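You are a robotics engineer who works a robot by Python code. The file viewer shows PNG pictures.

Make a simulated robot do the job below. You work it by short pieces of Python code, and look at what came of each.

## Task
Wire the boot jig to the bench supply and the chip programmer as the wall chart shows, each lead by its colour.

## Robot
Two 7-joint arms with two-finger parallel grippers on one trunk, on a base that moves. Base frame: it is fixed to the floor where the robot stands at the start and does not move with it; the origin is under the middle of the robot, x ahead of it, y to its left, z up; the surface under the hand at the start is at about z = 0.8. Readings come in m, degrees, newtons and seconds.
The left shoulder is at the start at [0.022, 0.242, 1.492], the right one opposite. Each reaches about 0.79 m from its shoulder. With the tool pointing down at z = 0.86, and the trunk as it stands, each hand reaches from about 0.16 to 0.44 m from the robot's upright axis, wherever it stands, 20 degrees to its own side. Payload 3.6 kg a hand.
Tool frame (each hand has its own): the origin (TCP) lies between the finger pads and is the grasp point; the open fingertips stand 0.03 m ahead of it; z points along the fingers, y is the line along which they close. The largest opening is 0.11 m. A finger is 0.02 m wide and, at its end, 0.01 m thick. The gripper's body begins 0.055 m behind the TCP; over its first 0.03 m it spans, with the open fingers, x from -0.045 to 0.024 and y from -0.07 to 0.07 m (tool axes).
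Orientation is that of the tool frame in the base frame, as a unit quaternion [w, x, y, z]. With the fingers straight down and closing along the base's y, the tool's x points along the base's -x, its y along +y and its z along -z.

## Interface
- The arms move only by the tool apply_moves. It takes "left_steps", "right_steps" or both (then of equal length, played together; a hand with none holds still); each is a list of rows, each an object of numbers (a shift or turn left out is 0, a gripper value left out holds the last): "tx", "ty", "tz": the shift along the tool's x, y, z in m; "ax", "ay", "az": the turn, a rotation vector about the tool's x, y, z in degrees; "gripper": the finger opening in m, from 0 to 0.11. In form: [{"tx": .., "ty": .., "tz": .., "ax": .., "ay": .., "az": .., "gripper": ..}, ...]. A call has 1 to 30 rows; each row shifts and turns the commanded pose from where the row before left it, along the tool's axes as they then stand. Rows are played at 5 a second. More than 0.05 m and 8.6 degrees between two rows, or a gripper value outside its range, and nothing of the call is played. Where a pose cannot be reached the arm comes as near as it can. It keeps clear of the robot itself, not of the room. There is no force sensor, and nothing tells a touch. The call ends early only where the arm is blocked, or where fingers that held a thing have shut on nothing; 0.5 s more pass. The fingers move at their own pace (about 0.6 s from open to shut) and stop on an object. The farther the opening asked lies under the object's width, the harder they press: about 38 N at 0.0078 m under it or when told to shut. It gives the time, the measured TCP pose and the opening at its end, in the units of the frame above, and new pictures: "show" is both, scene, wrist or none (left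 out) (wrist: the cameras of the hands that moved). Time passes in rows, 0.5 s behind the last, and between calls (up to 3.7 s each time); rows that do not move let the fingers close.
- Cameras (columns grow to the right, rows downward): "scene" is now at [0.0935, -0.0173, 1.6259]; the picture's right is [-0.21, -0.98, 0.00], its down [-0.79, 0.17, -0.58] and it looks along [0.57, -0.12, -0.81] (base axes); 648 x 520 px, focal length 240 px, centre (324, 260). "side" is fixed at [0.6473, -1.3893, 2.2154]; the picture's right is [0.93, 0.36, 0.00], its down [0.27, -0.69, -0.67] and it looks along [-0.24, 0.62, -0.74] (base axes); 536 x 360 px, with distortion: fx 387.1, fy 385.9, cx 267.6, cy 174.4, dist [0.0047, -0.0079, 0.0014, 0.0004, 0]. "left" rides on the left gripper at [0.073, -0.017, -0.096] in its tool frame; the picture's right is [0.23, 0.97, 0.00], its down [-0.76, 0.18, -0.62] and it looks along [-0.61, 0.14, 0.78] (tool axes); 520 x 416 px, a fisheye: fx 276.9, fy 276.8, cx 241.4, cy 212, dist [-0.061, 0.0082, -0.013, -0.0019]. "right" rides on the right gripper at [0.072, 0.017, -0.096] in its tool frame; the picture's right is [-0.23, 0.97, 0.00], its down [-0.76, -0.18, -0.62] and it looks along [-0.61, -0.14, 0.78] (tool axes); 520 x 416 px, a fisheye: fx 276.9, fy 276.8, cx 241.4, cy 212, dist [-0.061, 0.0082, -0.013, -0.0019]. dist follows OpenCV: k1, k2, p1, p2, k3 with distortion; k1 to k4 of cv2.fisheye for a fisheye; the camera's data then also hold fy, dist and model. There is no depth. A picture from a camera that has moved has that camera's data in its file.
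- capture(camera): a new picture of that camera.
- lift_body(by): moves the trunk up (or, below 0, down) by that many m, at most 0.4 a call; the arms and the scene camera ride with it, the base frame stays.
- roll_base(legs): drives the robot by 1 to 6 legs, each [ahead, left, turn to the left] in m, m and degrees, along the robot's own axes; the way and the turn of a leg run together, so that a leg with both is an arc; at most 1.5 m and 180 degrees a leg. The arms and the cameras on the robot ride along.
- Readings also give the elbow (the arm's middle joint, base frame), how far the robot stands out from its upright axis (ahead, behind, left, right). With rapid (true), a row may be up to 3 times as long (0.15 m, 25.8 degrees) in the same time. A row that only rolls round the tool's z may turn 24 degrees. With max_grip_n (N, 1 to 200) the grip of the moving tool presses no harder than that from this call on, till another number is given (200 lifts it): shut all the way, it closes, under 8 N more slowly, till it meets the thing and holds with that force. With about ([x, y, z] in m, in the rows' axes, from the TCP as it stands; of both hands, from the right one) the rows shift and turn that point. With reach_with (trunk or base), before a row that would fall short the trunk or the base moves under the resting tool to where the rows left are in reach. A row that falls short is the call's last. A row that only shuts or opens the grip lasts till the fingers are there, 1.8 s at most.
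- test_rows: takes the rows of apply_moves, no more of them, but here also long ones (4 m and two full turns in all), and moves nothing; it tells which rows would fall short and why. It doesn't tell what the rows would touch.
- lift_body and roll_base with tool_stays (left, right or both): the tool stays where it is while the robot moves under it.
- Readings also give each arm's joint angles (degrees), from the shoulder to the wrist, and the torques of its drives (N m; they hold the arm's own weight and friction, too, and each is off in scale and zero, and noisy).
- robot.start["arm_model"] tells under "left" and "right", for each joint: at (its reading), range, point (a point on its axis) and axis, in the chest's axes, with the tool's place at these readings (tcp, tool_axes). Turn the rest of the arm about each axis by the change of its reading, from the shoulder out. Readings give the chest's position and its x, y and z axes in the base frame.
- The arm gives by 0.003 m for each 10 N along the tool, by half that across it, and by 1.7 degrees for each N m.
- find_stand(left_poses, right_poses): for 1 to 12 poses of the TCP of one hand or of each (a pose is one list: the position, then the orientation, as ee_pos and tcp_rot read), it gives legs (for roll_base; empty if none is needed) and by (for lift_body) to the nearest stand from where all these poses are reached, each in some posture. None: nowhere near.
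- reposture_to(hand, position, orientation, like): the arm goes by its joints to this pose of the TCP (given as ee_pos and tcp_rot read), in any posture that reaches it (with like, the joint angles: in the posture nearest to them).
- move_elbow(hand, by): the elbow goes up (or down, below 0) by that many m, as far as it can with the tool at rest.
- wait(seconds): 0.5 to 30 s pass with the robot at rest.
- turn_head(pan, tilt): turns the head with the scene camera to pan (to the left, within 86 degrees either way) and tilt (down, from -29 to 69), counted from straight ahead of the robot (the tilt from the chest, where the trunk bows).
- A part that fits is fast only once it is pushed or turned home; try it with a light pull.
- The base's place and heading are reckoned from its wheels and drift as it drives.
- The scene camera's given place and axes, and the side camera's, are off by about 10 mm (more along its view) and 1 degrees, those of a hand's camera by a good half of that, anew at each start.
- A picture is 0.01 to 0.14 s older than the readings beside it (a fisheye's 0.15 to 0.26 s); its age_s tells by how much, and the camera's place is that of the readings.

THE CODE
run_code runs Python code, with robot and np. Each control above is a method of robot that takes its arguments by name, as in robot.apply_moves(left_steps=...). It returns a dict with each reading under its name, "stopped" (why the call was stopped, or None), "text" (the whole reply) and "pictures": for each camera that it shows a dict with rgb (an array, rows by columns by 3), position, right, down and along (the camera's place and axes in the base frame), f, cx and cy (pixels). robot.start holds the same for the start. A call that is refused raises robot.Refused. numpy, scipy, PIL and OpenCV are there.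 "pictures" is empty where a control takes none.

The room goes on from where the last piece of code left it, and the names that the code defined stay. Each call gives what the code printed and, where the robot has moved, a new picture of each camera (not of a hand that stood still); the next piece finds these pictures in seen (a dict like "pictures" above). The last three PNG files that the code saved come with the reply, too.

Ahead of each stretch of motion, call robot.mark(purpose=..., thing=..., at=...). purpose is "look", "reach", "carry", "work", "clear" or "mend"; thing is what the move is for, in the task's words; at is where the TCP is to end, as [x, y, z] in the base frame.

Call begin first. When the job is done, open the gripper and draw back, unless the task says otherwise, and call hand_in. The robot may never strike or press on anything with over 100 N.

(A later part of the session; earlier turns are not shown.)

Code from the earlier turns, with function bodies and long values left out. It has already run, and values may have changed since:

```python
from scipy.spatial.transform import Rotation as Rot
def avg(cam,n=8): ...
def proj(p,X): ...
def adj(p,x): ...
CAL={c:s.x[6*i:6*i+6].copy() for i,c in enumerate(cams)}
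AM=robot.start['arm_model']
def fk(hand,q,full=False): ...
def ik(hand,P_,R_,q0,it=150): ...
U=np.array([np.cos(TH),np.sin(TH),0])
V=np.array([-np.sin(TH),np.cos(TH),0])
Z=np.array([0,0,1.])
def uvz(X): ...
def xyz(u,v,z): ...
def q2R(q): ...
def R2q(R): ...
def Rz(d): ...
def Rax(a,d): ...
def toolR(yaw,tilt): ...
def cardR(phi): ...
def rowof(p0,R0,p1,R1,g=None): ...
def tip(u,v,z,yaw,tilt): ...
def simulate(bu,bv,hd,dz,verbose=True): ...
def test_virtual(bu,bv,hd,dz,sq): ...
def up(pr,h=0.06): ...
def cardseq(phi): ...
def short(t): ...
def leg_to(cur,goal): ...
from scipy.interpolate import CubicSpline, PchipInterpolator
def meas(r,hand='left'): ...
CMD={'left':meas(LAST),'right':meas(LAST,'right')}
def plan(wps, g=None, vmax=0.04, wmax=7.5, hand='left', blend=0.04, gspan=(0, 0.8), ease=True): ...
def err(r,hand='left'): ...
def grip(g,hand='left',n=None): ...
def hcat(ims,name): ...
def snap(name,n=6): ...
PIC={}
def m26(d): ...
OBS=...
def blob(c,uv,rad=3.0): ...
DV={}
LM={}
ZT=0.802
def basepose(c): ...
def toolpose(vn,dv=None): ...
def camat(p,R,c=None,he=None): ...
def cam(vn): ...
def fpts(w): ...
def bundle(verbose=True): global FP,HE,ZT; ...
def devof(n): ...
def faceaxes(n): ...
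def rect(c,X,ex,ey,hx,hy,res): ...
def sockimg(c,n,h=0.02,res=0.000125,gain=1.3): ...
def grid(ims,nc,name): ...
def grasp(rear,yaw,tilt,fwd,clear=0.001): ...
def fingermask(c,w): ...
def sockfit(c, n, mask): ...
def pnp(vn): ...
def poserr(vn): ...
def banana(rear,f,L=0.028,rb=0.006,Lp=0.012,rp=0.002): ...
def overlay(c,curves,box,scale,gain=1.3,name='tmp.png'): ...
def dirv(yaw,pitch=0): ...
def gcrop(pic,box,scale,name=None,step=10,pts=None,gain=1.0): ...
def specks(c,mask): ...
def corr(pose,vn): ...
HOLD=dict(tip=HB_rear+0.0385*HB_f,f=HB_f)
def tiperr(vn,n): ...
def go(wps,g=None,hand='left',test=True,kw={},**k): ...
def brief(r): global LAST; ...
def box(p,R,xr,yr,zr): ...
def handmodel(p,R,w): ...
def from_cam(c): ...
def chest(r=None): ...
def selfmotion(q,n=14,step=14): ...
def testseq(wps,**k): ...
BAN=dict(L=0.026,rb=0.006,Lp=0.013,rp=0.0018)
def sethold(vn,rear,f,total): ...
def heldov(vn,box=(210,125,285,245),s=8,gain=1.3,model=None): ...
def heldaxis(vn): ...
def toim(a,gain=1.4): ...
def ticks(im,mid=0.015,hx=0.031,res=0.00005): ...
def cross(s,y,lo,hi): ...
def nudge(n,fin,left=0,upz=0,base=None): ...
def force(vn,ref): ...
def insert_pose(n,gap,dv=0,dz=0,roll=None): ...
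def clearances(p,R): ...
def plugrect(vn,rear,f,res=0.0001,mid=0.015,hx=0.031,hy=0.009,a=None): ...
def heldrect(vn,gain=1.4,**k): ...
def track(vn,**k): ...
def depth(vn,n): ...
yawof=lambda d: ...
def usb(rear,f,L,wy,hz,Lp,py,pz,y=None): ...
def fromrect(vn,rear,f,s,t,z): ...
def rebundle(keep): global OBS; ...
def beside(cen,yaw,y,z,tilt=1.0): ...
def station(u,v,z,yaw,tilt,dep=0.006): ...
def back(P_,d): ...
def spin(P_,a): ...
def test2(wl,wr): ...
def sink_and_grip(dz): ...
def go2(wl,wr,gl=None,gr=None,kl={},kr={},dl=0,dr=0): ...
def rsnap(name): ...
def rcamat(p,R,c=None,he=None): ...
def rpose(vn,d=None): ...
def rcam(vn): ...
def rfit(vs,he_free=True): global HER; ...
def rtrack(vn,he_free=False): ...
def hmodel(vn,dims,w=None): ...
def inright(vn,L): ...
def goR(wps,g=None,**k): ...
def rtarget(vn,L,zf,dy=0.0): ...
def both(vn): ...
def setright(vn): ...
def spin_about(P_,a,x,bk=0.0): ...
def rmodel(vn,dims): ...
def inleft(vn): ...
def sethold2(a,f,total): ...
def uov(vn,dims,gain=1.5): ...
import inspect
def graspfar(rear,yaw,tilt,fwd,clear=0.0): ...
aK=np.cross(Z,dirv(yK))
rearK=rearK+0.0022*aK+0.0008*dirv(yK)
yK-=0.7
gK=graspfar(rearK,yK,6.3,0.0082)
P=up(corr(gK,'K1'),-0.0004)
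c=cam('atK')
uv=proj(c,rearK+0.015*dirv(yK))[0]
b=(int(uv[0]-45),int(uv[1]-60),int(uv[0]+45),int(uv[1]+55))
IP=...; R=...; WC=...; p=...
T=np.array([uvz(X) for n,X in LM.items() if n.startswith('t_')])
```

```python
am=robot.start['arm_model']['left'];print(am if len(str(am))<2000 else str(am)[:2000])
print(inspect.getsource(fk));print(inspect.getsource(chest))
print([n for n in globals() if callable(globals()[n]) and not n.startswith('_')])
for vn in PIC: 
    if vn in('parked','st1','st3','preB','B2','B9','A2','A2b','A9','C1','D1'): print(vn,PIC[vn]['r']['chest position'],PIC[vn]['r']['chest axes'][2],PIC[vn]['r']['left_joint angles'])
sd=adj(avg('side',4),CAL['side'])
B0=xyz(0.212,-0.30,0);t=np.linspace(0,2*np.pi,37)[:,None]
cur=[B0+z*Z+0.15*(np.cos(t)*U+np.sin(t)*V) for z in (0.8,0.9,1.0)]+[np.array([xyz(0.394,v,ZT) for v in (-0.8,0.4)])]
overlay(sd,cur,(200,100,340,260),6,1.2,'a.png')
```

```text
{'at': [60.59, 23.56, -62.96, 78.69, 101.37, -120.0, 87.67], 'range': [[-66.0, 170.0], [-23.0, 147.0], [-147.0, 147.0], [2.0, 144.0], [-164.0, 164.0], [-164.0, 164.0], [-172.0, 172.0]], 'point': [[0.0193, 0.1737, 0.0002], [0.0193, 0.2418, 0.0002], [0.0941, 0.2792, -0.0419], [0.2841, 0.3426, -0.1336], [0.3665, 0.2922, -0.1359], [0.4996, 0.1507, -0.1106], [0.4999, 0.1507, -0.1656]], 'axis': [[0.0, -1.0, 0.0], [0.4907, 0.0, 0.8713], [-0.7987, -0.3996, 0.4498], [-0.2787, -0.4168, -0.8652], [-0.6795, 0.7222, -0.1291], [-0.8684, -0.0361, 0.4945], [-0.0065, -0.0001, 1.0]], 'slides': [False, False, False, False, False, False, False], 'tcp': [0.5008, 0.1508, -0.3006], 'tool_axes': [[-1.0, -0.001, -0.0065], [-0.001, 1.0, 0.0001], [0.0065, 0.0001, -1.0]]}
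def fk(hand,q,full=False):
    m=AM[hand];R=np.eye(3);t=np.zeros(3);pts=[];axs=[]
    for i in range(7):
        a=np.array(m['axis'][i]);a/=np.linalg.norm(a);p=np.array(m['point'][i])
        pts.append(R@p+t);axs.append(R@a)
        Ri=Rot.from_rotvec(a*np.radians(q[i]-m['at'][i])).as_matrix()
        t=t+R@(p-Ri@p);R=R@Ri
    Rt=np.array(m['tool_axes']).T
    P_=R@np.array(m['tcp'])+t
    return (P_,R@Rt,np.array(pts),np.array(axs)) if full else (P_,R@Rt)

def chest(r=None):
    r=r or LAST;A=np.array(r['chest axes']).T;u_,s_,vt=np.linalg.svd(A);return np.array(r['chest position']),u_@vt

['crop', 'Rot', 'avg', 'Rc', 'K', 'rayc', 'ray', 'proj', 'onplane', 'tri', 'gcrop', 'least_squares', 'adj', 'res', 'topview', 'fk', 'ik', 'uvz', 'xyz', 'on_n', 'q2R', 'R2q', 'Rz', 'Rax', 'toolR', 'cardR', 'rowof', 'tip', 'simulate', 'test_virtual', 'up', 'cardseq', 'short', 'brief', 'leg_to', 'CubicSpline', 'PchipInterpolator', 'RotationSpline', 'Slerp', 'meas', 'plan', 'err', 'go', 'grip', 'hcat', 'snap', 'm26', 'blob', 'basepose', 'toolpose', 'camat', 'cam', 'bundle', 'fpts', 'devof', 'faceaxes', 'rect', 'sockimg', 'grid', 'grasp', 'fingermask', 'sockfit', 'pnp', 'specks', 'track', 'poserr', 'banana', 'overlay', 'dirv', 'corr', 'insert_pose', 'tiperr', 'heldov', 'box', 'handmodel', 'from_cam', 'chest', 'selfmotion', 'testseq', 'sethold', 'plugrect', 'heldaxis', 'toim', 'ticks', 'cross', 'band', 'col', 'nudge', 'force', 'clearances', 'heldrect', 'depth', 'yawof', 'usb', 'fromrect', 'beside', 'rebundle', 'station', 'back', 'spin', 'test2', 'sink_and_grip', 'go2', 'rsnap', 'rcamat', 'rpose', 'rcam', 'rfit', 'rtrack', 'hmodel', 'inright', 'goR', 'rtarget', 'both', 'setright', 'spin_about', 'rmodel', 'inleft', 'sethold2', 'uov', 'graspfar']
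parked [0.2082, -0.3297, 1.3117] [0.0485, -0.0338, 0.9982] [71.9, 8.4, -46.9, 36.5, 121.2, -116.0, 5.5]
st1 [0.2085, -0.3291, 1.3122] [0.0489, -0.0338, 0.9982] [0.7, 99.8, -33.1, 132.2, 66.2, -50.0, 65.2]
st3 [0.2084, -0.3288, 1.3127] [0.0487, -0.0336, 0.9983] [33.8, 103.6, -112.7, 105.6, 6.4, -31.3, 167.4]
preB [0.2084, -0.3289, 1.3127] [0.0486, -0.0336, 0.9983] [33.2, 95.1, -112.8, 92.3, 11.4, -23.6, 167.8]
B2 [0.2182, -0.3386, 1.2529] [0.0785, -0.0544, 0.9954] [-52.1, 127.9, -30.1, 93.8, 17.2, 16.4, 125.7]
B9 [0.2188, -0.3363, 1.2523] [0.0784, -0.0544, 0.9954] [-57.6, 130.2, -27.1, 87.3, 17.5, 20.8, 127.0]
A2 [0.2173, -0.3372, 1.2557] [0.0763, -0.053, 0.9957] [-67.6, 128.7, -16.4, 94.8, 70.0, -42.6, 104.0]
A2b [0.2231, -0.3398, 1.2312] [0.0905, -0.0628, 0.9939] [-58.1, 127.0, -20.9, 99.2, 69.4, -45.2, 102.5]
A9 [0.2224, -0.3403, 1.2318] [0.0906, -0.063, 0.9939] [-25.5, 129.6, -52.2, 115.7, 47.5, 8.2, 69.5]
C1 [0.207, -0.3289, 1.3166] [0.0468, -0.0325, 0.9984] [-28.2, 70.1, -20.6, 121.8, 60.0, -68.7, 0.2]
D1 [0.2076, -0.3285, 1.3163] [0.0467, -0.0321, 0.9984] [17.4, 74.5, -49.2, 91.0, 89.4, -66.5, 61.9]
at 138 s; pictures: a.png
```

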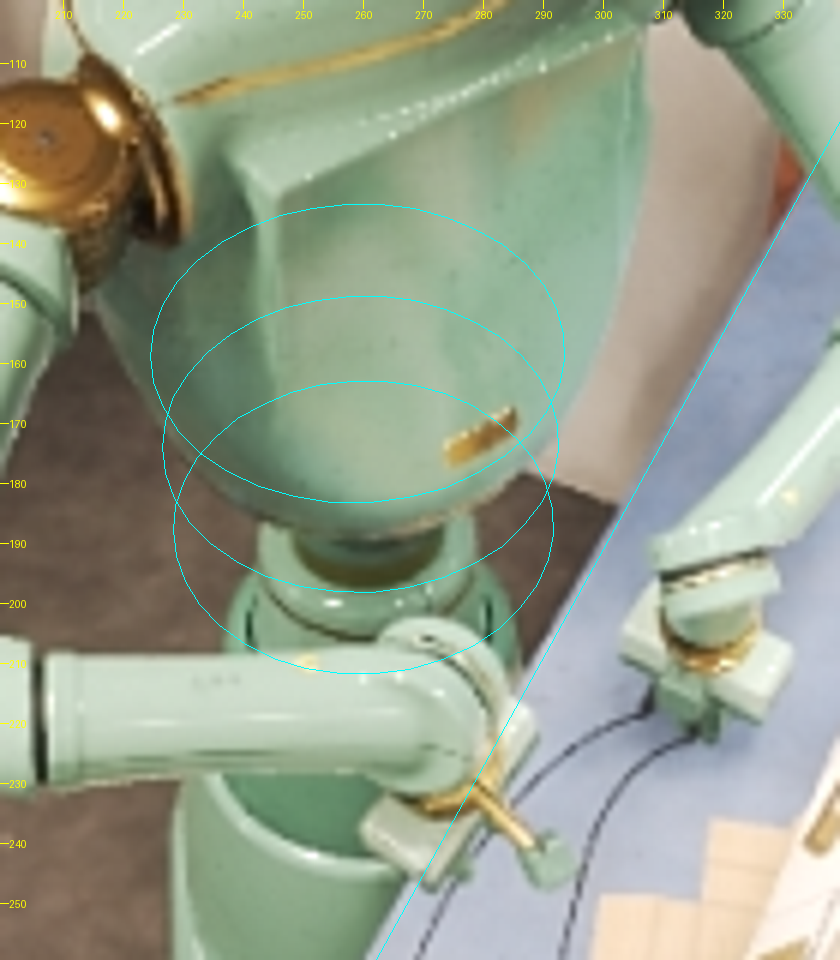

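```python
def manifold(pose,r,q0,n=10,step=12):
    pc,A=chest(r);p=A.T@(pose[0]-pc);R=A.T@pose[1];q,e,_=ik('left',p,R,q0,400);print('ik',np.round(q),e)
    for sg in (1,-1):
        qq=np.array(q,float);prev=None
        for i in range(n*7):
            p1,R1,pts,axs=fk('left',qq,True);J=np.r_[np.cross(axs,p1-pts).T,0.3*axs.T];sv=np.linalg.svd(J);nv=sv[2][-1]
            if prev is None: nv*=sg
            elif nv@prev<0:nv=-nv
            prev=nv;e=np.r_[p-p1,0.3*Rot.from_matrix(R@R1.T).as_rotvec()]
            qq=qq+nv*step/7+np.degrees(np.linalg.pinv(J)@e)
            if i%7==6:print(sg,np.round(qq),np.round(uvz(pc+A@pts[3]),3),round(sv[1][-1],3))
for g in (0.045,-0.014):
    print(g);manifold(insert_pose('sBlk',g),PIC['A2b']['r'],[-30,110,-30,80,60,-60,-140],n=8)
```

```text
0.045
ik [ 143.  125. -128.   68.   95.  -92. -170.] 0.009270447400637526
1 [ 135.  122. -130.   68.  100.  -86. -173.] [0.437 0.17  1.119] 0.085
1 [ 128.  119. -131.   68.  105.  -79. -174.] [0.441 0.176 1.141] 0.08
1 [ 120.  116. -132.   68.  110.  -72. -176.] [0.448 0.181 1.162] 0.075
1 [ 112.  113. -132.   68.  115.  -66. -178.] [0.456 0.183 1.182] 0.07
1 [ 103.  110. -130.   68.  120.  -61. -181.] [0.466 0.183 1.198] 0.066
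1 [  94.  108. -127.   68.  126.  -57. -184.] [0.476 0.181 1.212] 0.063
1 [  85.  106. -124.   68.  131.  -53. -187.] [0.485 0.178 1.223] 0.061
1 [  76.  104. -119.   68.  135.  -50. -190.] [0.494 0.175 1.233] 0.06
-1 [ 150.  129. -125.   68.   91.  -99. -171.] [0.439 0.151 1.08 ] 0.092
-1 [ 157.  132. -122.   68.   85. -106. -172.] [0.444 0.138 1.059] 0.093
-1 [ 165.  135. -118.   68.   80. -113. -173.] [0.454 0.122 1.04 ] 0.093
-1 [ 172.  137. -114.   68.   74. -118. -174.] [0.466 0.105 1.025] 0.09
-1 [ 179.  139. -110.   68.   67. -123. -177.] [0.482 0.087 1.013] 0.088
-1 [ 185.  141. -105.   68.   60. -126. -181.] [0.499 0.07  1.006] 0.088
-1 [ 192.  142. -101.   68.   52. -128. -185.] [0.517 0.055 1.003] 0.09
-1 [ 198.  143.  -97.   68.   44. -128. -190.] [0.535 0.041 1.003] 0.093
-0.014
ik [ 110.   94. -145.   50.  142.  -60. -170.] 0.11661336973877628
1 [ 120.   96. -154.   51.  136.  -61. -188.] [0.537 0.155 1.198] 0.022
1 [ 128.   99. -157.   51.  130.  -64. -186.] [0.53  0.157 1.189] 0.023
1 [ 136.  102. -157.   51.  123.  -68. -183.] [0.522 0.159 1.176] 0.027
1 [ 143.  106. -155.   51.  116.  -73. -181.] [0.515 0.159 1.162] 0.033
1 [ 149.  109. -151.   51.  109.  -79. -178.] [0.509 0.157 1.145] 0.04
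1 [ 155.  113. -148.   51.  102.  -85. -177.] [0.506 0.153 1.128] 0.046
1 [ 161.  116. -144.   51.   95.  -90. -176.] [0.504 0.146 1.111] 0.052
1 [ 167.  120. -139.   51.   89.  -96. -176.] [0.506 0.138 1.094] 0.057
-1 [ 101.   94. -142.   51.  143.  -58. -192.] [0.544 0.152 1.206] 0.028
-1 [  92.   93. -135.   51.  145.  -57. -193.] [0.546 0.15  1.208] 0.033
-1 [  83.   93. -127.   51.  147.  -56. -194.] [0.548 0.149 1.21 ] 0.038
-1 [  74.   92. -119.   51.  148.  -56. -194.] [0.55  0.149 1.211] 0.043
-1 [  65.   92. -111.   51.  149.  -55. -195.] [0.551 0.148 1.212] 0.047
-1 [  56.   92. -103.   51.  150.  -55. -195.] [0.552 0.147 1.213] 0.051
-1 [  47.   92.  -95.   51.  151.  -55. -196.] [0.553 0.147 1.214] 0.055
-1 [  39.   92.  -87.   51.  151.  -54. -196.] [0.554 0.146 1.215] 0.059
at 138 s; pictures: none, as the robot has not moved
```

```python
rg=np.array(AM['left']['range'])
def allsol(pose,r,N=60,seed=0):
    pc,A=chest(r);p=A.T@(pose[0]-pc);R=A.T@pose[1];rs=np.random.RandomState(seed);out=[]
    for k in range(N):
        q,e,pts=ik('left',p,R,rg[:,0]+rs.rand(7)*np.ptp(rg,axis=1),200)
        if e<1e-3:out.append((np.minimum(q-rg[:,0],rg[:,1]-q).min(),np.round(q),np.round(uvz(pc+A@pts[3]),2)))
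    return sorted(out,key=lambda o:-o[0])
for g in (0.045,0.003,-0.014):
    print(g)
    for o in allsol(insert_pose('sBlk',g),PIC['A2b']['r'])[:14]:print(round(o[0]),o[1],o[2])
```

```text
0.045
44 [ -2. 103. -70.  68. -21.  37. -57.] [0.56 0.14 1.27]
44 [ -3. 103. -70.  68. -21.  37. -57.] [0.56 0.14 1.27]
41 [  34.   37.   94.   68.  113.  123. -113.] [0.59 0.01 1.02]
40 [  54.   40.  107.   68.  -16. -107.  131.] [ 0.64 -0.01  1.07]
40 [  53.   39.  106.   68.  -14. -108.  132.] [ 0.63 -0.01  1.07]
40 [  55.   40.  107.   68.   95.  107. -118.] [ 0.64 -0.01  1.08]
37 [  59.   41.  110.   68.  -24. -103.  126.] [ 0.65 -0.01  1.09]
37 [  59.  103. -110.   68.  -60.   45.  -39.] [0.51 0.17 1.25]
35 [  20.   37.   84.   68.  129.  128. -104.] [0.54 0.03 1.01]
34 [  64.   42.  113.   68.   88.   97. -118.] [ 0.65 -0.01  1.11]
29 [  42.   38.   99.   68.    4. -117.  143.] [ 0.61 -0.    1.04]
27 [ 78.  47. 120.  68. -54. -83. 111.] [0.67 0.   1.15]
26 [ 79.  48. 121.  68. -55. -82. 111.] [0.67 0.01 1.16]
23 [ -43.   57.   51.   68. -132.   87.  -43.] [0.44 0.17 1.12]
0.003
51 [ 14.  96. -71.  57. -47.  48. -46.] [0.55 0.15 1.23]
50 [-13.  97. -50.  57. -36.  46. -51.] [0.56 0.14 1.24]
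47 [  37.   41.   89.   56.  117.  115. -102.] [0.6  0.02 1.04]
45 [  53.   42.  102.   56.   99.  104. -107.] [0.63 0.01 1.08]
40 [  59.   96. -107.   57.  -60.   52.  -42.] [0.54 0.16 1.22]
39 [ 60.  44. 108.  57. -28. -98. 132.] [0.65 0.   1.1 ]
39 [  60.   44.  108.   56.   92.   98. -108.] [0.65 0.   1.1 ]
35 [  55.   43.  104.   57.  -19. -103.  137.] [0.64 0.   1.09]
34 [  66.   96. -113.   57.  -62.   53.  -42.] [0.54 0.16 1.22]
34 [  54.   42.  103.   57.  -17. -104.  138.] [0.64 0.   1.08]
34 [ 27.  42.  81.  57. 130. 119. -96.] [0.57 0.04 1.03]
34 [ -32.   64.   40.   57. -128.   85.  -45.] [0.48 0.16 1.12]
34 [ -32.   64.   40.   57. -128.   85.  -45.] [0.48 0.16 1.12]
30 [ -36.   66.   38.   57. -122.   82.  -43.] [0.49 0.16 1.13]
-0.014
49 [-17.  94. -38.  51. -48.  52. -48.] [0.56 0.14 1.22]
49 [  0.  93. -53.  51. -52.  53. -46.] [0.56 0.14 1.22]
49 [ 26.  92. -75.  51. -56.  54. -45.] [0.56 0.15 1.22]
47 [  53.   44.  100.   51.  100.  103. -102.] [0.63 0.01 1.09]
46 [ 39.  43.  87.  51. 118. 112. -98.] [0.6  0.03 1.06]
42 [  58.   92. -105.   51.  -60.   55.  -44.] [0.55 0.15 1.21]
41 [  59.   45.  106.   51.   93.   98. -103.] [0.64 0.01 1.1 ]
38 [ -26.   67.   32.   51. -126.   84.  -46.] [0.51 0.15 1.13]
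37 [ 61.  45. 107.  51. -30. -96. 135.] [0.64 0.01 1.11]
35 [  66.   92. -112.   51.  -61.   55.  -44.] [0.55 0.15 1.21]
33 [ 30.  44.  79.  51. 131. 115. -93.] [0.58 0.04 1.04]
32 [  55.   44.  102.   51.  -20. -101.  140.] [0.64 0.01 1.09]
31 [  54.   44.  101.   51.  -18. -102.  141.] [0.64 0.01 1.09]
27 [ 75.  49. 120.  51. -57. -83. 126.] [0.66 0.02 1.15]
at 138 s; pictures: none, as the robot has not moved
```

```python
def jpath(q0,q1,r,n=10):
    pc,A=chest(r);out=[]
    for s in np.linspace(0,1,n+1):
        q=np.array(q0)*(1-s)+np.array(q1)*s;p,R,pts,axs=fk('left',q,True);P=pc+A@p;Rw=A@R;out.append((P,Rw))
        J=np.r_[np.cross(axs,p-pts).T,0.3*axs.T]
        print(np.round(q),'tcp',np.round(uvz(P),3),'z',np.round(uvz(Rw[:,2]),2),'plugyaw',round(yawof(Rw@HOLD['f'])),'elb',np.round(uvz(pc+A@pts[3]),2),round(np.linalg.svd(J)[1][-1],3))
    return out
def ikat(pose,q0,r=None):
    pc,A=chest(r);return ik('left',A.T@(pose[0]-pc),A.T@pose[1],q0,300)
qa=ikat(up(CMD['left'],0.05),LAST['left_joint angles'])[0]
Pend=up(insert_pose('sBlk',0.06),0.085)
qb,e,_=ikat(Pend,[-2,103,-70,68,-21,37,-57]);print(qb,e)
JP=jpath(qa,qb,LAST)
print('no lowering:')
for g in (0.05,0.003,-0.022):
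    for o in allsol(insert_pose('sBlk',g),LAST,N=30)[:4]:print(g,round(o[0]),o[1],o[2])
```

```text
[ -4.8212 102.891  -68.7853  69.4579 -23.7786  35.9347 -53.7819] 2.947200246737702e-07
[  41.   24.  -79.  105.   84. -119.   51.] tcp [ 0.525 -0.375  0.876] z [ 0.01  0.11 -0.99] plugyaw 84 elb [ 0.58 -0.11  1.09] 0.106
[  37.   32.  -78.  102.   73. -103.   40.] tcp [ 0.557 -0.329  0.827] z [ 0.    0.09 -1.  ] plugyaw 89 elb [ 0.58 -0.07  1.09] 0.116
[ 32.  40. -77.  98.  62. -88.  30.] tcp [ 0.594 -0.272  0.786] z [ 0.06  0.06 -1.  ] plugyaw 91 elb [ 0.57 -0.02  1.09] 0.121
[ 28.  48. -76.  95.  51. -72.  19.] tcp [ 0.632 -0.204  0.757] z [ 0.14  0.04 -0.99] plugyaw 89 elb [0.56 0.02 1.11] 0.116
[ 23.  56. -75.  91.  41. -57.   9.] tcp [ 0.667 -0.128  0.743] z [ 0.24  0.02 -0.97] plugyaw 83 elb [0.56 0.06 1.13] 0.101
[ 18.  64. -74.  87.  30. -41.  -2.] tcp [ 0.696 -0.05   0.746] z [ 0.33 -0.   -0.94] plugyaw 73 elb [0.55 0.1  1.16] 0.08
[ 14.  72. -73.  84.  19. -26. -12.] tcp [0.715 0.027 0.763] z [ 0.39 -0.03 -0.92] plugyaw 61 elb [0.54 0.12 1.19] 0.055
[  9.  79. -72.  80.   8. -10. -22.] tcp [0.725 0.098 0.794] z [ 0.4  -0.06 -0.91] plugyaw 46 elb [0.54 0.14 1.23] 0.027
[  4.  87. -71.  77.  -2.   5. -33.] tcp [0.725 0.163 0.835] z [ 0.35 -0.08 -0.93] plugyaw 30 elb [0.53 0.15 1.27] 0.011
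[ -0.  95. -70.  73. -13.  20. -43.] tcp [0.718 0.222 0.887] z [ 0.25 -0.06 -0.97] plugyaw 13 elb [0.54 0.16 1.32] 0.035
[ -5. 103. -69.  69. -24.  36. -54.] tcp [0.705 0.274 0.95 ] z [ 0.11 -0.   -0.99] plugyaw -1 elb [0.54 0.15 1.36] 0.062
no lowering:
0.05 37 [ 38.  38. 109.  51. -11. -94. 135.] [0.58 0.02 1.12]
0.05 36 [ 36.  38. 107.  51.  -8. -95. 136.] [0.58 0.02 1.12]
0.05 36 [  40.   39.  111.   51.  109.   92. -102.] [0.59 0.02 1.13]
0.05 32 [-34.  78. -12.  51. -70.  47. -40.] [0.51 0.16 1.24]
0.003 29 [ 39.  46. 107.  31. 112.  84. -87.] [0.58 0.05 1.15]
0.003 29 [  43.   75. -116.   31.  -27.   51.  -59.] [0.57 0.12 1.22]
0.003 29 [  1.  70. -23.  31. -92.  63. -49.] [0.53 0.13 1.2 ]
0.003 29 [  3.  71. -29.  31. -88.  62. -49.] [0.54 0.13 1.2 ]
at 138 s; pictures: none, as the robot has not moved
```

```python
def shaped(q0,q1,ps,r,sw=lambda s:s,n=12,show=True):
    pc,A=chest(r);out=[];ps=np.array(ps);d=np.r_[0,np.cumsum(np.linalg.norm(np.diff(ps,axis=0),axis=1))];sp=PchipInterpolator(d/d[-1],ps)
    for s in np.linspace(0,1,n+1):
        q=np.array(q0)*(1-s)+np.array(q1)*s;t=sw(s);q[4:]=(np.array(q0)*(1-t)+np.array(q1)*t)[4:];Pd=A.T@(sp(s)-pc)
        for k in range(30):
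            p,R,pts,axs=fk('left',q,True);J=np.cross(axs,p-pts).T[:,:4];q[:4]+=np.degrees(np.linalg.pinv(J)@(Pd-p))*0.7
        p,R,pts,axs=fk('left',q,True);P=pc+A@p;Rw=A@R;u_,s_,vt=np.linalg.svd(Rw);Rw=u_@vt;out.append((P,Rw))
        if show:print(np.round(q),'tcp',np.round(uvz(P),3),'z',np.round(uvz(Rw[:,2]),2),'plugyaw',round(yawof(Rw@HOLD['f'])),'elb',np.round(uvz(pc+A@pts[3]),2))
    return out
ps=[up(CMD['left'],0.05)[0],xyz(0.585,-0.18,0.89),xyz(0.655,0.05,0.91),Pend[0]]
SP=shaped(qa,qb,ps,LAST)
WC=[up(CMD['left'],0.045)]+SP[1:-1]+[Pend]
rows,path=plan(WC,vmax=.035,blend=.02);print(len(rows))
for az in (0,-95,95):print(az,robot.test_rows(left_steps=rows+[{'az':az}])['text'][:260])
WC0=[up(CMD['left'],0.05),(xyz(0.58,-0.20,0.90),toolR(-110,-6)),(xyz(0.65,0.05,0.93),toolR(-150,-6)),Pend]
rows0,path0=plan(WC0,vmax=.035,blend=.02)
for az in (0,-95,95):print('plain',az,robot.test_rows(left_steps=rows0+[{'az':az}])['text'][:260])
```

```text
[  41.   24.  -79.  105.   84. -119.   51.] tcp [ 0.525 -0.375  0.876] z [ 0.01  0.11 -0.99] plugyaw 84 elb [ 0.58 -0.11  1.09]
[  38.   39.  -78.  117.   75. -106.   42.] tcp [ 0.541 -0.321  0.88 ] z [ 0.02 -0.   -1.  ] plugyaw 84 elb [ 0.59 -0.04  1.11]
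[ 35.  52. -77. 124.  66. -93.  33.] tcp [ 0.558 -0.267  0.883] z [ 0.05 -0.08 -1.  ] plugyaw 82 elb [0.59 0.03 1.14]
[ 30.  64. -76. 129.  57. -80.  25.] tcp [ 0.575 -0.213  0.887] z [ 0.11 -0.13 -0.99] plugyaw 80 elb [0.57 0.08 1.17]
[ 26.  75. -75. 130.  48. -67.  16.] tcp [ 0.591 -0.159  0.892] z [ 0.17 -0.15 -0.97] plugyaw 75 elb [0.56 0.12 1.22]
[ 21.  85. -74. 130.  39. -54.   7.] tcp [ 0.609 -0.105  0.896] z [ 0.23 -0.15 -0.96] plugyaw 69 elb [0.55 0.14 1.26]
[ 16.  93. -74. 127.  30. -41.  -2.] tcp [ 0.626 -0.052  0.9  ] z [ 0.27 -0.15 -0.95] plugyaw 61 elb [0.54 0.16 1.3 ]
[ 12.  99. -74. 121.  21. -29. -10.] tcp [0.642 0.002 0.905] z [ 0.29 -0.14 -0.95] plugyaw 52 elb [0.53 0.16 1.34]
[  8. 103. -74. 114.  12. -16. -19.] tcp [0.657 0.056 0.911] z [ 0.29 -0.13 -0.95] plugyaw 41 elb [0.53 0.16 1.36]
[  4. 106. -73. 106.   3.  -3. -28.] tcp [0.67  0.11  0.918] z [ 0.27 -0.12 -0.96] plugyaw 30 elb [0.53 0.15 1.37]
[  1. 107. -73.  96.  -6.  10. -36.] tcp [0.683 0.165 0.928] z [ 0.23 -0.09 -0.97] plugyaw 18 elb [0.53 0.15 1.38]
[ -2. 106. -71.  84. -15.  23. -45.] tcp [0.695 0.219 0.938] z [ 0.17 -0.06 -0.98] plugyaw 7 elb [0.54 0.15 1.37]
[ -5. 103. -69.  69. -24.  36. -54.] tcp [0.705 0.274 0.95 ] z [ 0.11 -0.   -0.99] plugyaw -1 elb [0.54 0.15 1.36]
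23
0 every row is in reach
-95 every row is in reach
95 every row is in reach
plain 0 every row is in reach
plain -95 every row is in reach
plain 95 every row is in reach
at 138 s; pictures: scene, side
```

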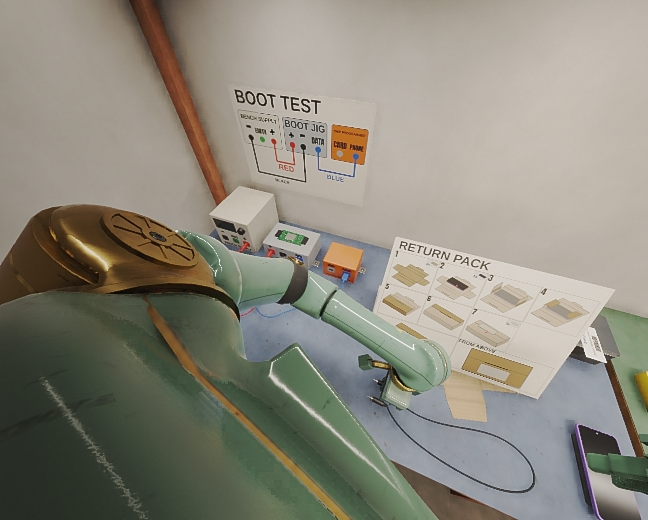

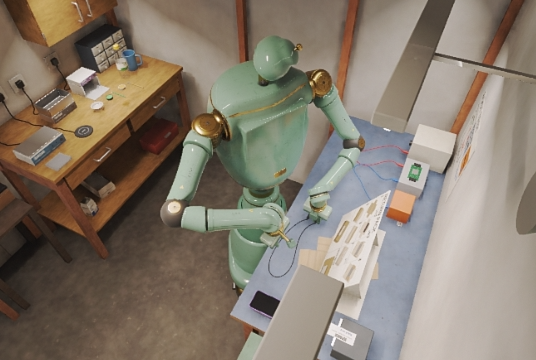

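```python
DZ=0.06
Pend=up(insert_pose('sBlk',0.055),DZ)
qb,e,_=ikat(Pend,[-5,100,-60,65,-35,40,-54]);print(qb,e)
ps=[up(CMD['left'],0.05)[0],xyz(0.585,-0.18,0.89),xyz(0.655,0.05,0.905),Pend[0]]
SP=shaped(qa,qb,ps,LAST)
WC=[up(CMD['left'],0.045)]+SP[1:-1]+[Pend]
rows,path=plan(WC,vmax=.032,blend=.02);print(len(rows))
for az in (0,-95,95):print(az,robot.test_rows(left_steps=rows+[{'az':az}])['text'][:260])
print(robot.test_rows(left_steps=rows+[rowof(*Pend,*up(insert_pose('sBlk',-0.026),DZ))])['text'][:260])
```

```text
[ -5.5183  97.8482 -65.5694  64.6669 -29.1257  36.5948 -51.0481] 2.153025206320032e-07
[  41.   24.  -79.  105.   84. -119.   51.] tcp [ 0.525 -0.375  0.876] z [ 0.01  0.11 -0.99] plugyaw 84 elb [ 0.58 -0.11  1.09]
[  38.   39.  -78.  117.   74. -106.   42.] tcp [ 0.541 -0.321  0.88 ] z [ 0.02 -0.   -1.  ] plugyaw 84 elb [ 0.59 -0.04  1.11]
[ 34.  52. -77. 125.  65. -93.  34.] tcp [ 0.558 -0.267  0.884] z [ 0.06 -0.09 -0.99] plugyaw 83 elb [0.59 0.03 1.13]
[ 29.  64. -75. 129.  55. -80.  25.] tcp [ 0.575 -0.213  0.888] z [ 0.12 -0.14 -0.98] plugyaw 80 elb [0.57 0.08 1.17]
[ 24.  75. -74. 131.  46. -67.  17.] tcp [ 0.591 -0.16   0.891] z [ 0.18 -0.16 -0.97] plugyaw 75 elb [0.56 0.12 1.22]
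[ 19.  85. -73. 130.  37. -54.   8.] tcp [ 0.608 -0.106  0.895] z [ 0.24 -0.16 -0.96] plugyaw 69 elb [0.55 0.15 1.26]
[ 14.  92. -73. 126.  27. -41.  -0.] tcp [ 0.625 -0.052  0.898] z [ 0.28 -0.16 -0.95] plugyaw 60 elb [0.54 0.16 1.3 ]
[ 10.  98. -72. 121.  18. -28.  -9.] tcp [0.641 0.001 0.902] z [ 0.3  -0.15 -0.94] plugyaw 50 elb [0.53 0.16 1.34]
[  6. 102. -72. 114.   8. -15. -17.] tcp [0.656 0.055 0.905] z [ 0.29 -0.14 -0.95] plugyaw 39 elb [0.53 0.16 1.36]
[  2. 104. -72. 104.  -1.  -2. -26.] tcp [0.671 0.11  0.91 ] z [ 0.26 -0.12 -0.96] plugyaw 28 elb [0.53 0.15 1.37]
[ -1. 104. -71.  93. -10.  11. -34.] tcp [0.685 0.164 0.914] z [ 0.22 -0.1  -0.97] plugyaw 16 elb [0.54 0.15 1.37]
[ -3. 102. -69.  80. -20.  24. -43.] tcp [0.698 0.219 0.919] z [ 0.16 -0.06 -0.99] plugyaw 6 elb [0.54 0.15 1.35]
[ -6.  98. -66.  65. -29.  37. -51.] tcp [0.71  0.273 0.925] z [ 0.11 -0.   -0.99] plugyaw -1 elb [0.54 0.15 1.33]
25
0 every row is in reach
-95 every row is in reach
95 every row is in reach
every row is in reach
at 138 s; pictures: scene, side
```

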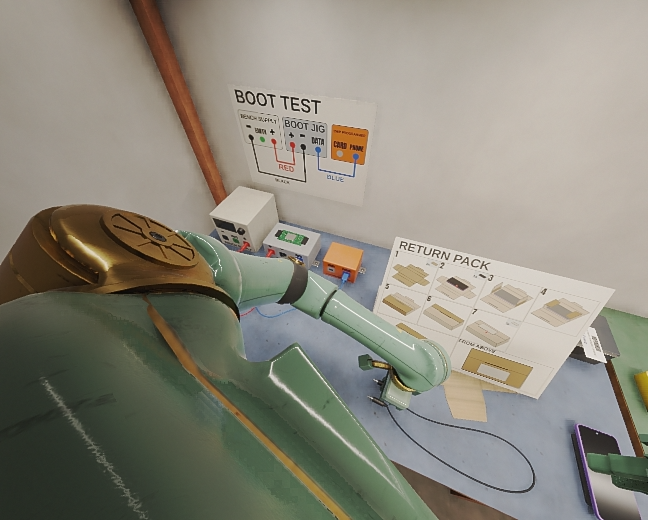

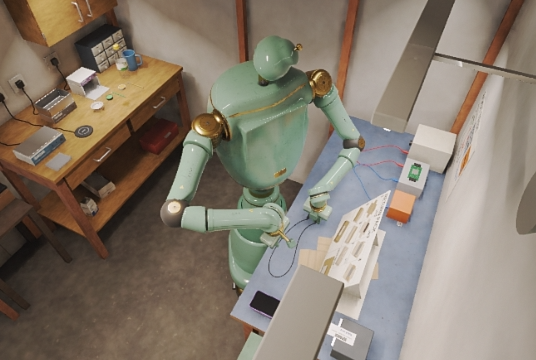

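```python
robot.mark(purpose='carry',thing='black lead, first plug to supply minus',at=[float(x) for x in insert_pose('sBlk',0.055)[0]])
go(WC,vmax=.032,blend=.02)
snap('F0');track('F0');tiperr('F0','sBlk')
hcat([heldov('F0',box=(210,105,285,215),s=8),gcrop(PIC['F0'],(210,105,285,215),8,None,10,None,1.3)],'a.png')
heldrect('F0').save('b.png')
```

```text
t 142.9 stopped None w 0.0107 q [-8.1, 97.9, -64.4, 64.7, -25.9, 36.3, -53.3] tau [3.44, 16.93, 0.85, -5.48, 0.28, -0.25, 0.2] elbow [0.54 0.15 1.33]
  rows 25 tcp uvz [0.7088 0.2743 0.9232] err mm/deg [-1.4084  0.8446 -1.6484] [-0.3637  0.0124  0.1089]
F0 tracked 10 ['sBlk', 'sRed']
F0 tip in -56.1 left -0.54 up 57.76 mm; yaw 0.09 pitch 0.10 roll -0.42
at 143 s; pictures: scene, left, side, a.png, b.png
```

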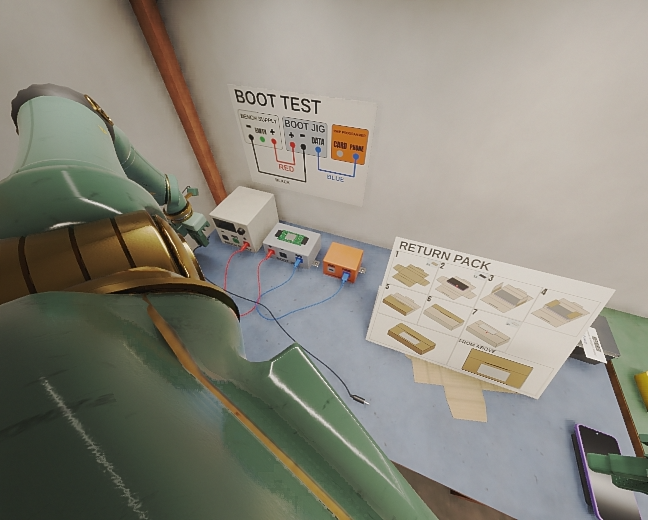

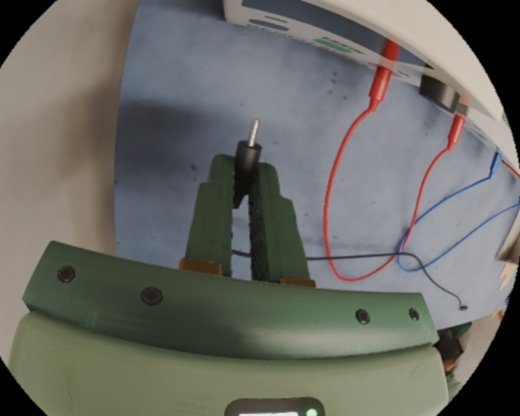

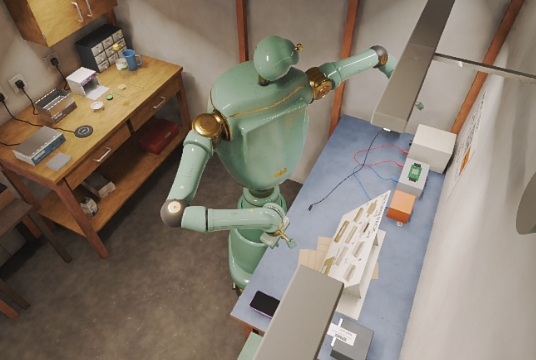

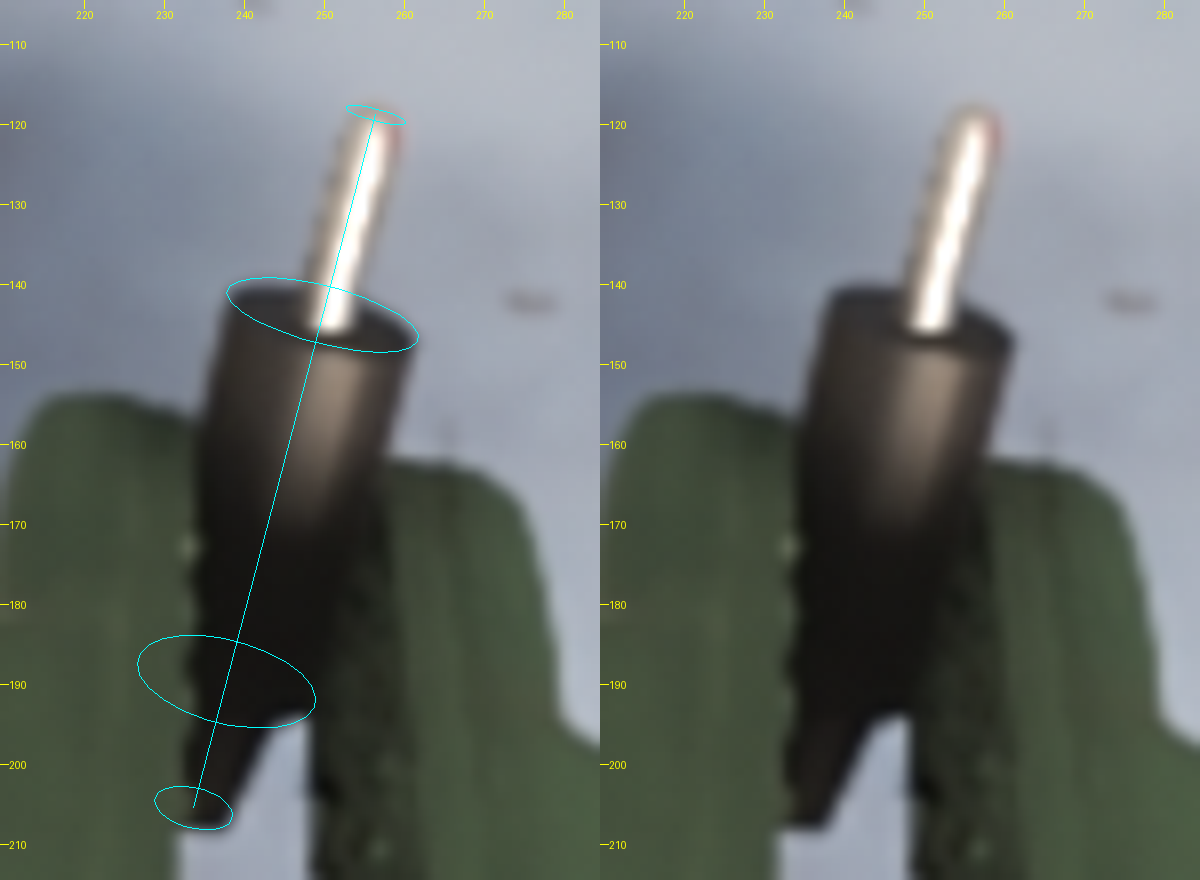

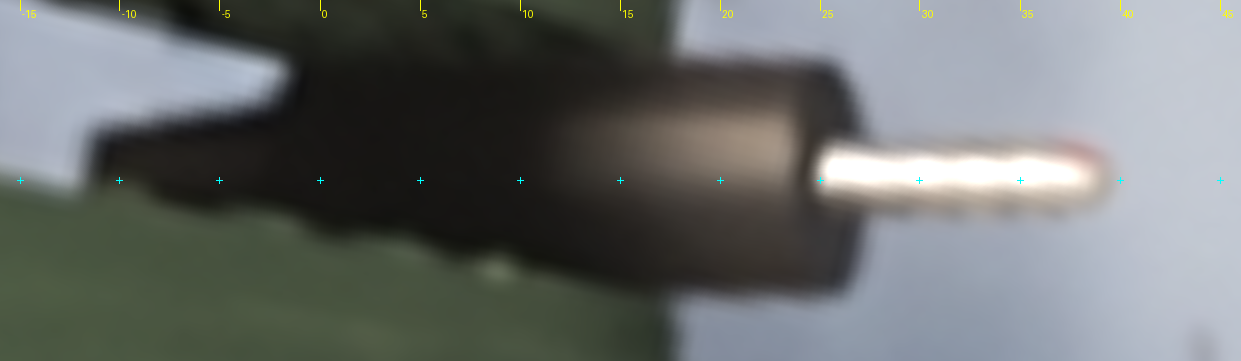

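```python
def lift(by,stays=None):
    l0,r0=meas(LAST)[0],meas(LAST,'right')[0]
    r=robot.lift_body(by=by,**({'tool_stays':stays} if stays else {}));brief(r)
    for h,p0 in (('left',l0),('right',r0)):
        d=meas(r,h)[0]-p0;print(h,'moved',np.round(uvz(d)*1e3,1))
        if stays not in (h,'both'):CMD[h]=(CMD[h][0]+by*Z,CMD[h][1])
        print('  err',*err(r,h))
    print(r['chest position']);return r
lift(-0.058)
snap('F1');track('F1');tiperr('F1','sBlk')
c=cam('F1');c['name']='F1'
hcat([sockimg(c,n) for n in ('sBlk','sGrn','sRed')],'b.png')
def showobs(vn,name='a.png'):
    c=cam(vn);im=gcrop(c,(0,0,520,416),2.4,None,50,list(OBS.get(vn,{}).values()),1.2);im.save(name)
    for n,uv in OBS.get(vn,{}).items():print(n,np.round(uvz(LM[n])[:2],3),np.round(proj(c,LM[n])[0]-uv,1),end=' | ')
    print('\nDV',np.round(uvz(DV[vn][:3])*1e3,2),np.round(np.degrees(uvz(DV[vn][3:])),2))
showobs('F1')
```

```text
t 144.3 stopped None w 0.0107 q [-2.9, 99.1, -69.8, 65.9, -21.4, 35.7, -57.1] tau [2.27, 16.62, 0.76, -6.14, 0.15, -0.12, 0.23] elbow [0.55 0.15 1.28]
left moved [  1.   -0.5 -56.1]
  err [-0.3608  0.3322  0.2516] [-0.2356 -0.2124  0.0015]
right moved [ -0.7  -1.1 -55.3]
  err [-0.4659  0.2408 -0.6   ] [-0.0454 -0.2243  0.0134]
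[0.2174, -0.3351, 1.2581]
F1 tracked 10 ['sBlk', 'sGrn', 'sRed']
F1 tip in -54.6 left 0.32 up 2.41 mm; yaw 0.11 pitch 0.21 roll -0.32
sBlk [0.8   0.272] [-0.2 -0.1] | sGrn [0.799 0.226] [-0.  -0.1] | sRed [0.798 0.181] [ 0.1 -0. ] | t_g [0.669 0.115] [-0.  0.] | t_26 [0.763 0.188] [ 0.1 -0.1] | t_44 [0.763 0.203] [-0.1  0.2] | t_48 [0.738 0.097] [ 0.2 -0. ] | t_64 [ 0.669 -0.061] [-0.4  0. ] | t_124 [0.658 0.355] [0.1 0. ] | t_125 [0.778 0.186] [ 0. -0.] | 
DV [2.23 0.55 0.2 ] [-0.04 -0.04  0.05]
at 144 s; pictures: scene, right, left, side, b.png, a.png
```

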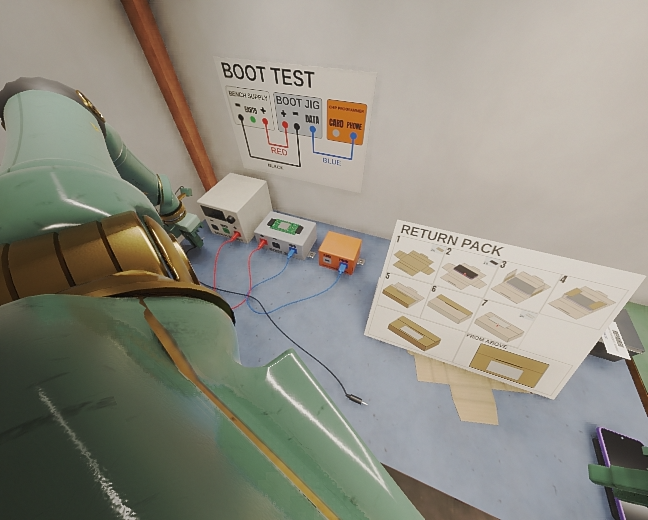

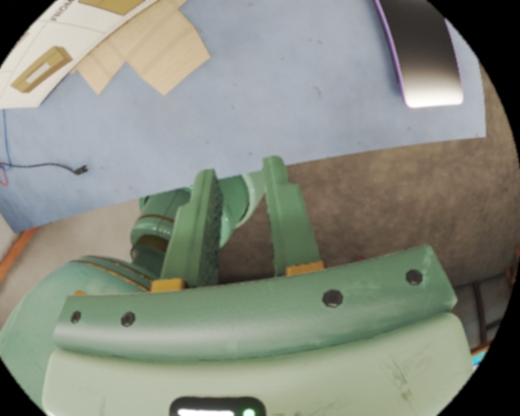

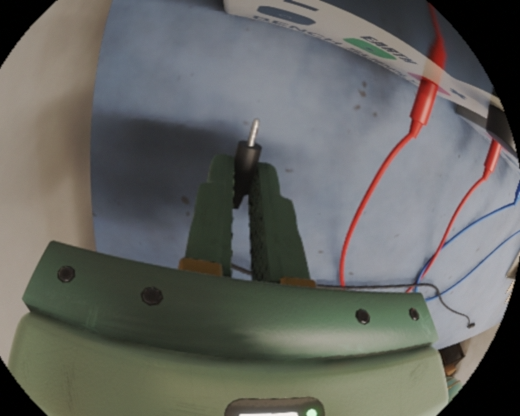

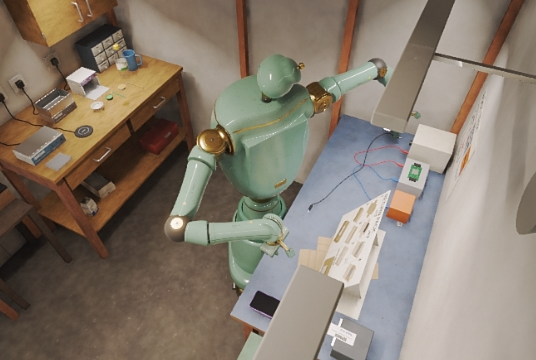

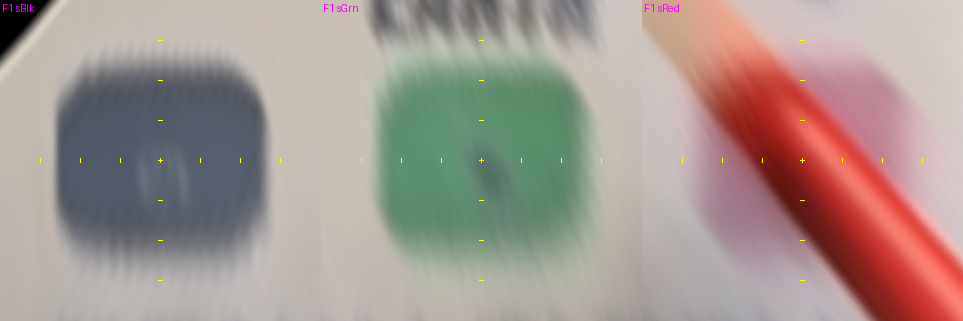

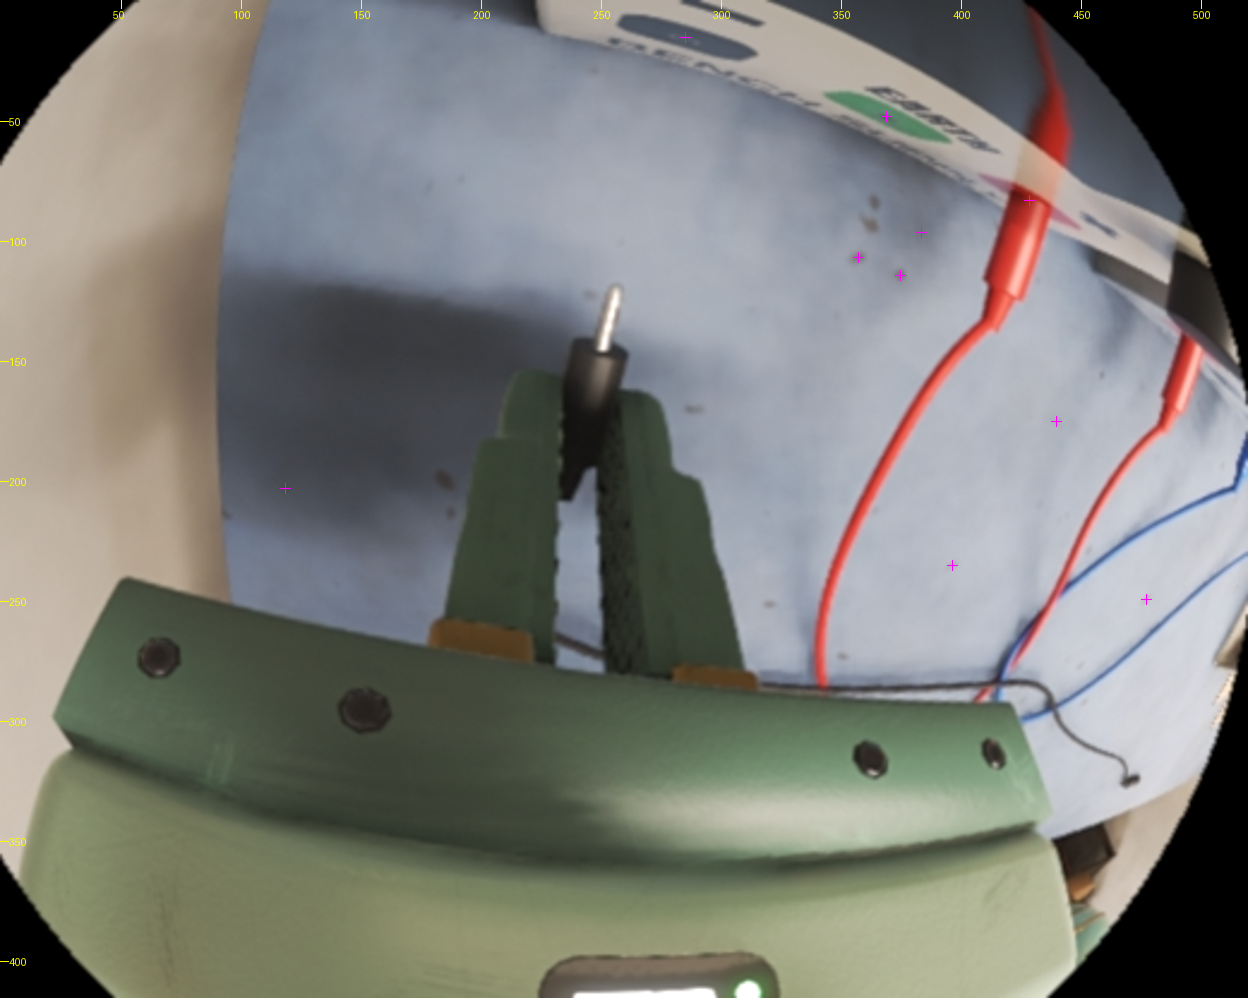

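```python
for vn in ['B2','B3','B5','B9','A2b','A3','A5','A8','A9','F0','F1']:print(vn,np.round(uvz(DV[vn][:3])*1e3,2),np.round(np.degrees(uvz(DV[vn][3:])),2),len(OBS[vn]))
```

```text
B2 [-2.04 -0.5   0.61] [ 0.02 -0.02  0.04] 23
B3 [-0.19 -0.03  0.75] [ 0.02  0.04 -0.02] 22
B5 [ 0.14 -0.53 -0.29] [-0.03 -0.08 -0.02] 22
B9 [ 0.56 -0.18 -0.02] [0.01 0.01 0.02] 22
A2b [-0.52  0.48  0.54] [ 0.01  0.   -0.03] 12
A3 [ 0.56  0.81 -0.29] [ 0.02 -0.04 -0.04] 4
A5 [ 1.    0.21 -0.88] [ 0.01 -0.01 -0.07] 12
A8 [ 0.24  0.65 -0.82] [ 0.08 -0.01 -0.12] 12
A9 [ 0.49  0.45 -0.27] [ 0.   -0.07  0.04] 21
F0 [ 0.9  -0.59  0.05] [-0.05 -0.02 -0.01] 11
F1 [2.23 0.55 0.2 ] [-0.04 -0.04  0.05] 10
at 144 s; pictures: none, as the robot has not moved
```

```python
def addblobs(vn,thr=-2.0,extra=None,tol=2.0):
    c=PIC[vn];mask=fingermask(c,c['r']['left_width'])
    if extra is not None:mask=mask|extra
    q=cam(vn);OBS.setdefault(vn,{})
    for n,X in LM.items():
        if not n.startswith('t_') or n in OBS[vn]:continue
        if (X-q['position'])@q['along']/np.linalg.norm(X-q['position'])<0.5:continue
        uv=proj(q,X)[0]
        if not(8<uv[0]<510 and 8<uv[1]<400) or mask[int(uv[1]),int(uv[0])]:continue
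        b,g=blob(c,uv,2)
        if g<thr and np.hypot(*(np.array(b)-uv))<tol and sum(n in OBS[v] for v in OBS)>=4:OBS[vn][n]=b
    return pnp(vn)
def resnap(vn,n=8):
    global LAST
    r=robot.capture(camera='left');LAST=r;return snap(vn,n)
resnap('F1b');track('F1b');addblobs('F1b');tiperr('F1b','sBlk');showobs('F1b')
print(uvz(PIC['F1']['bp'][0]),uvz(PIC['F1b']['bp'][0]))
keep=dict(OBS['F1b'])
for n in ('sBlk','sGrn','sRed'):OBS['F1b'].pop(n,None)
pnp('F1b');tiperr('F1b','sBlk');print(uvz(DV['F1b'][:3])*1e3)
c=cam('F1b');c['name']='F1b'
hcat([sockimg(c,n) for n in ('sBlk','sGrn','sRed')],'b.png')
OBS['F1b']=keep;pnp('F1b');
addblobs('F0');tiperr('F0','sBlk');showobs('F0','c.png')
```

```text
Traceback (most recent call last):
  File "code110", line 16, in <module>
    resnap('F1b');track('F1b');addblobs('F1b');tiperr('F1b','sBlk');showobs('F1b')
    ~~~~~~^^^^^^^
  File "code110", line 15, in resnap
    r=robot.capture(camera='left');LAST=r;return snap(vn,n)
                                                 ~~~~^^^^^^
  File "code19", line 4, in snap
    c=avg('left',n);c['name']=name;c['cmd']=(CMD['left'][0].copy(),CMD['left'][1].copy());c['meas']=meas(LAST);c['r']={k:v for k,v in LAST.items() if k!='pictures'};LOG.append(c);PIC[name]=c;return c
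                                                                                                    ~~~~^^^^^^
  File "code13", line 4, in meas
    def meas(r,hand='left'): return np.array(r[hand+'_ee_pos'],float),q2R(r[hand+'_tcp_rot'])
                                             ~^^^^^^^^^^^^^^^^
KeyError: 'left_ee_pos'
at 144 s; pictures: none, as the robot has not moved
```

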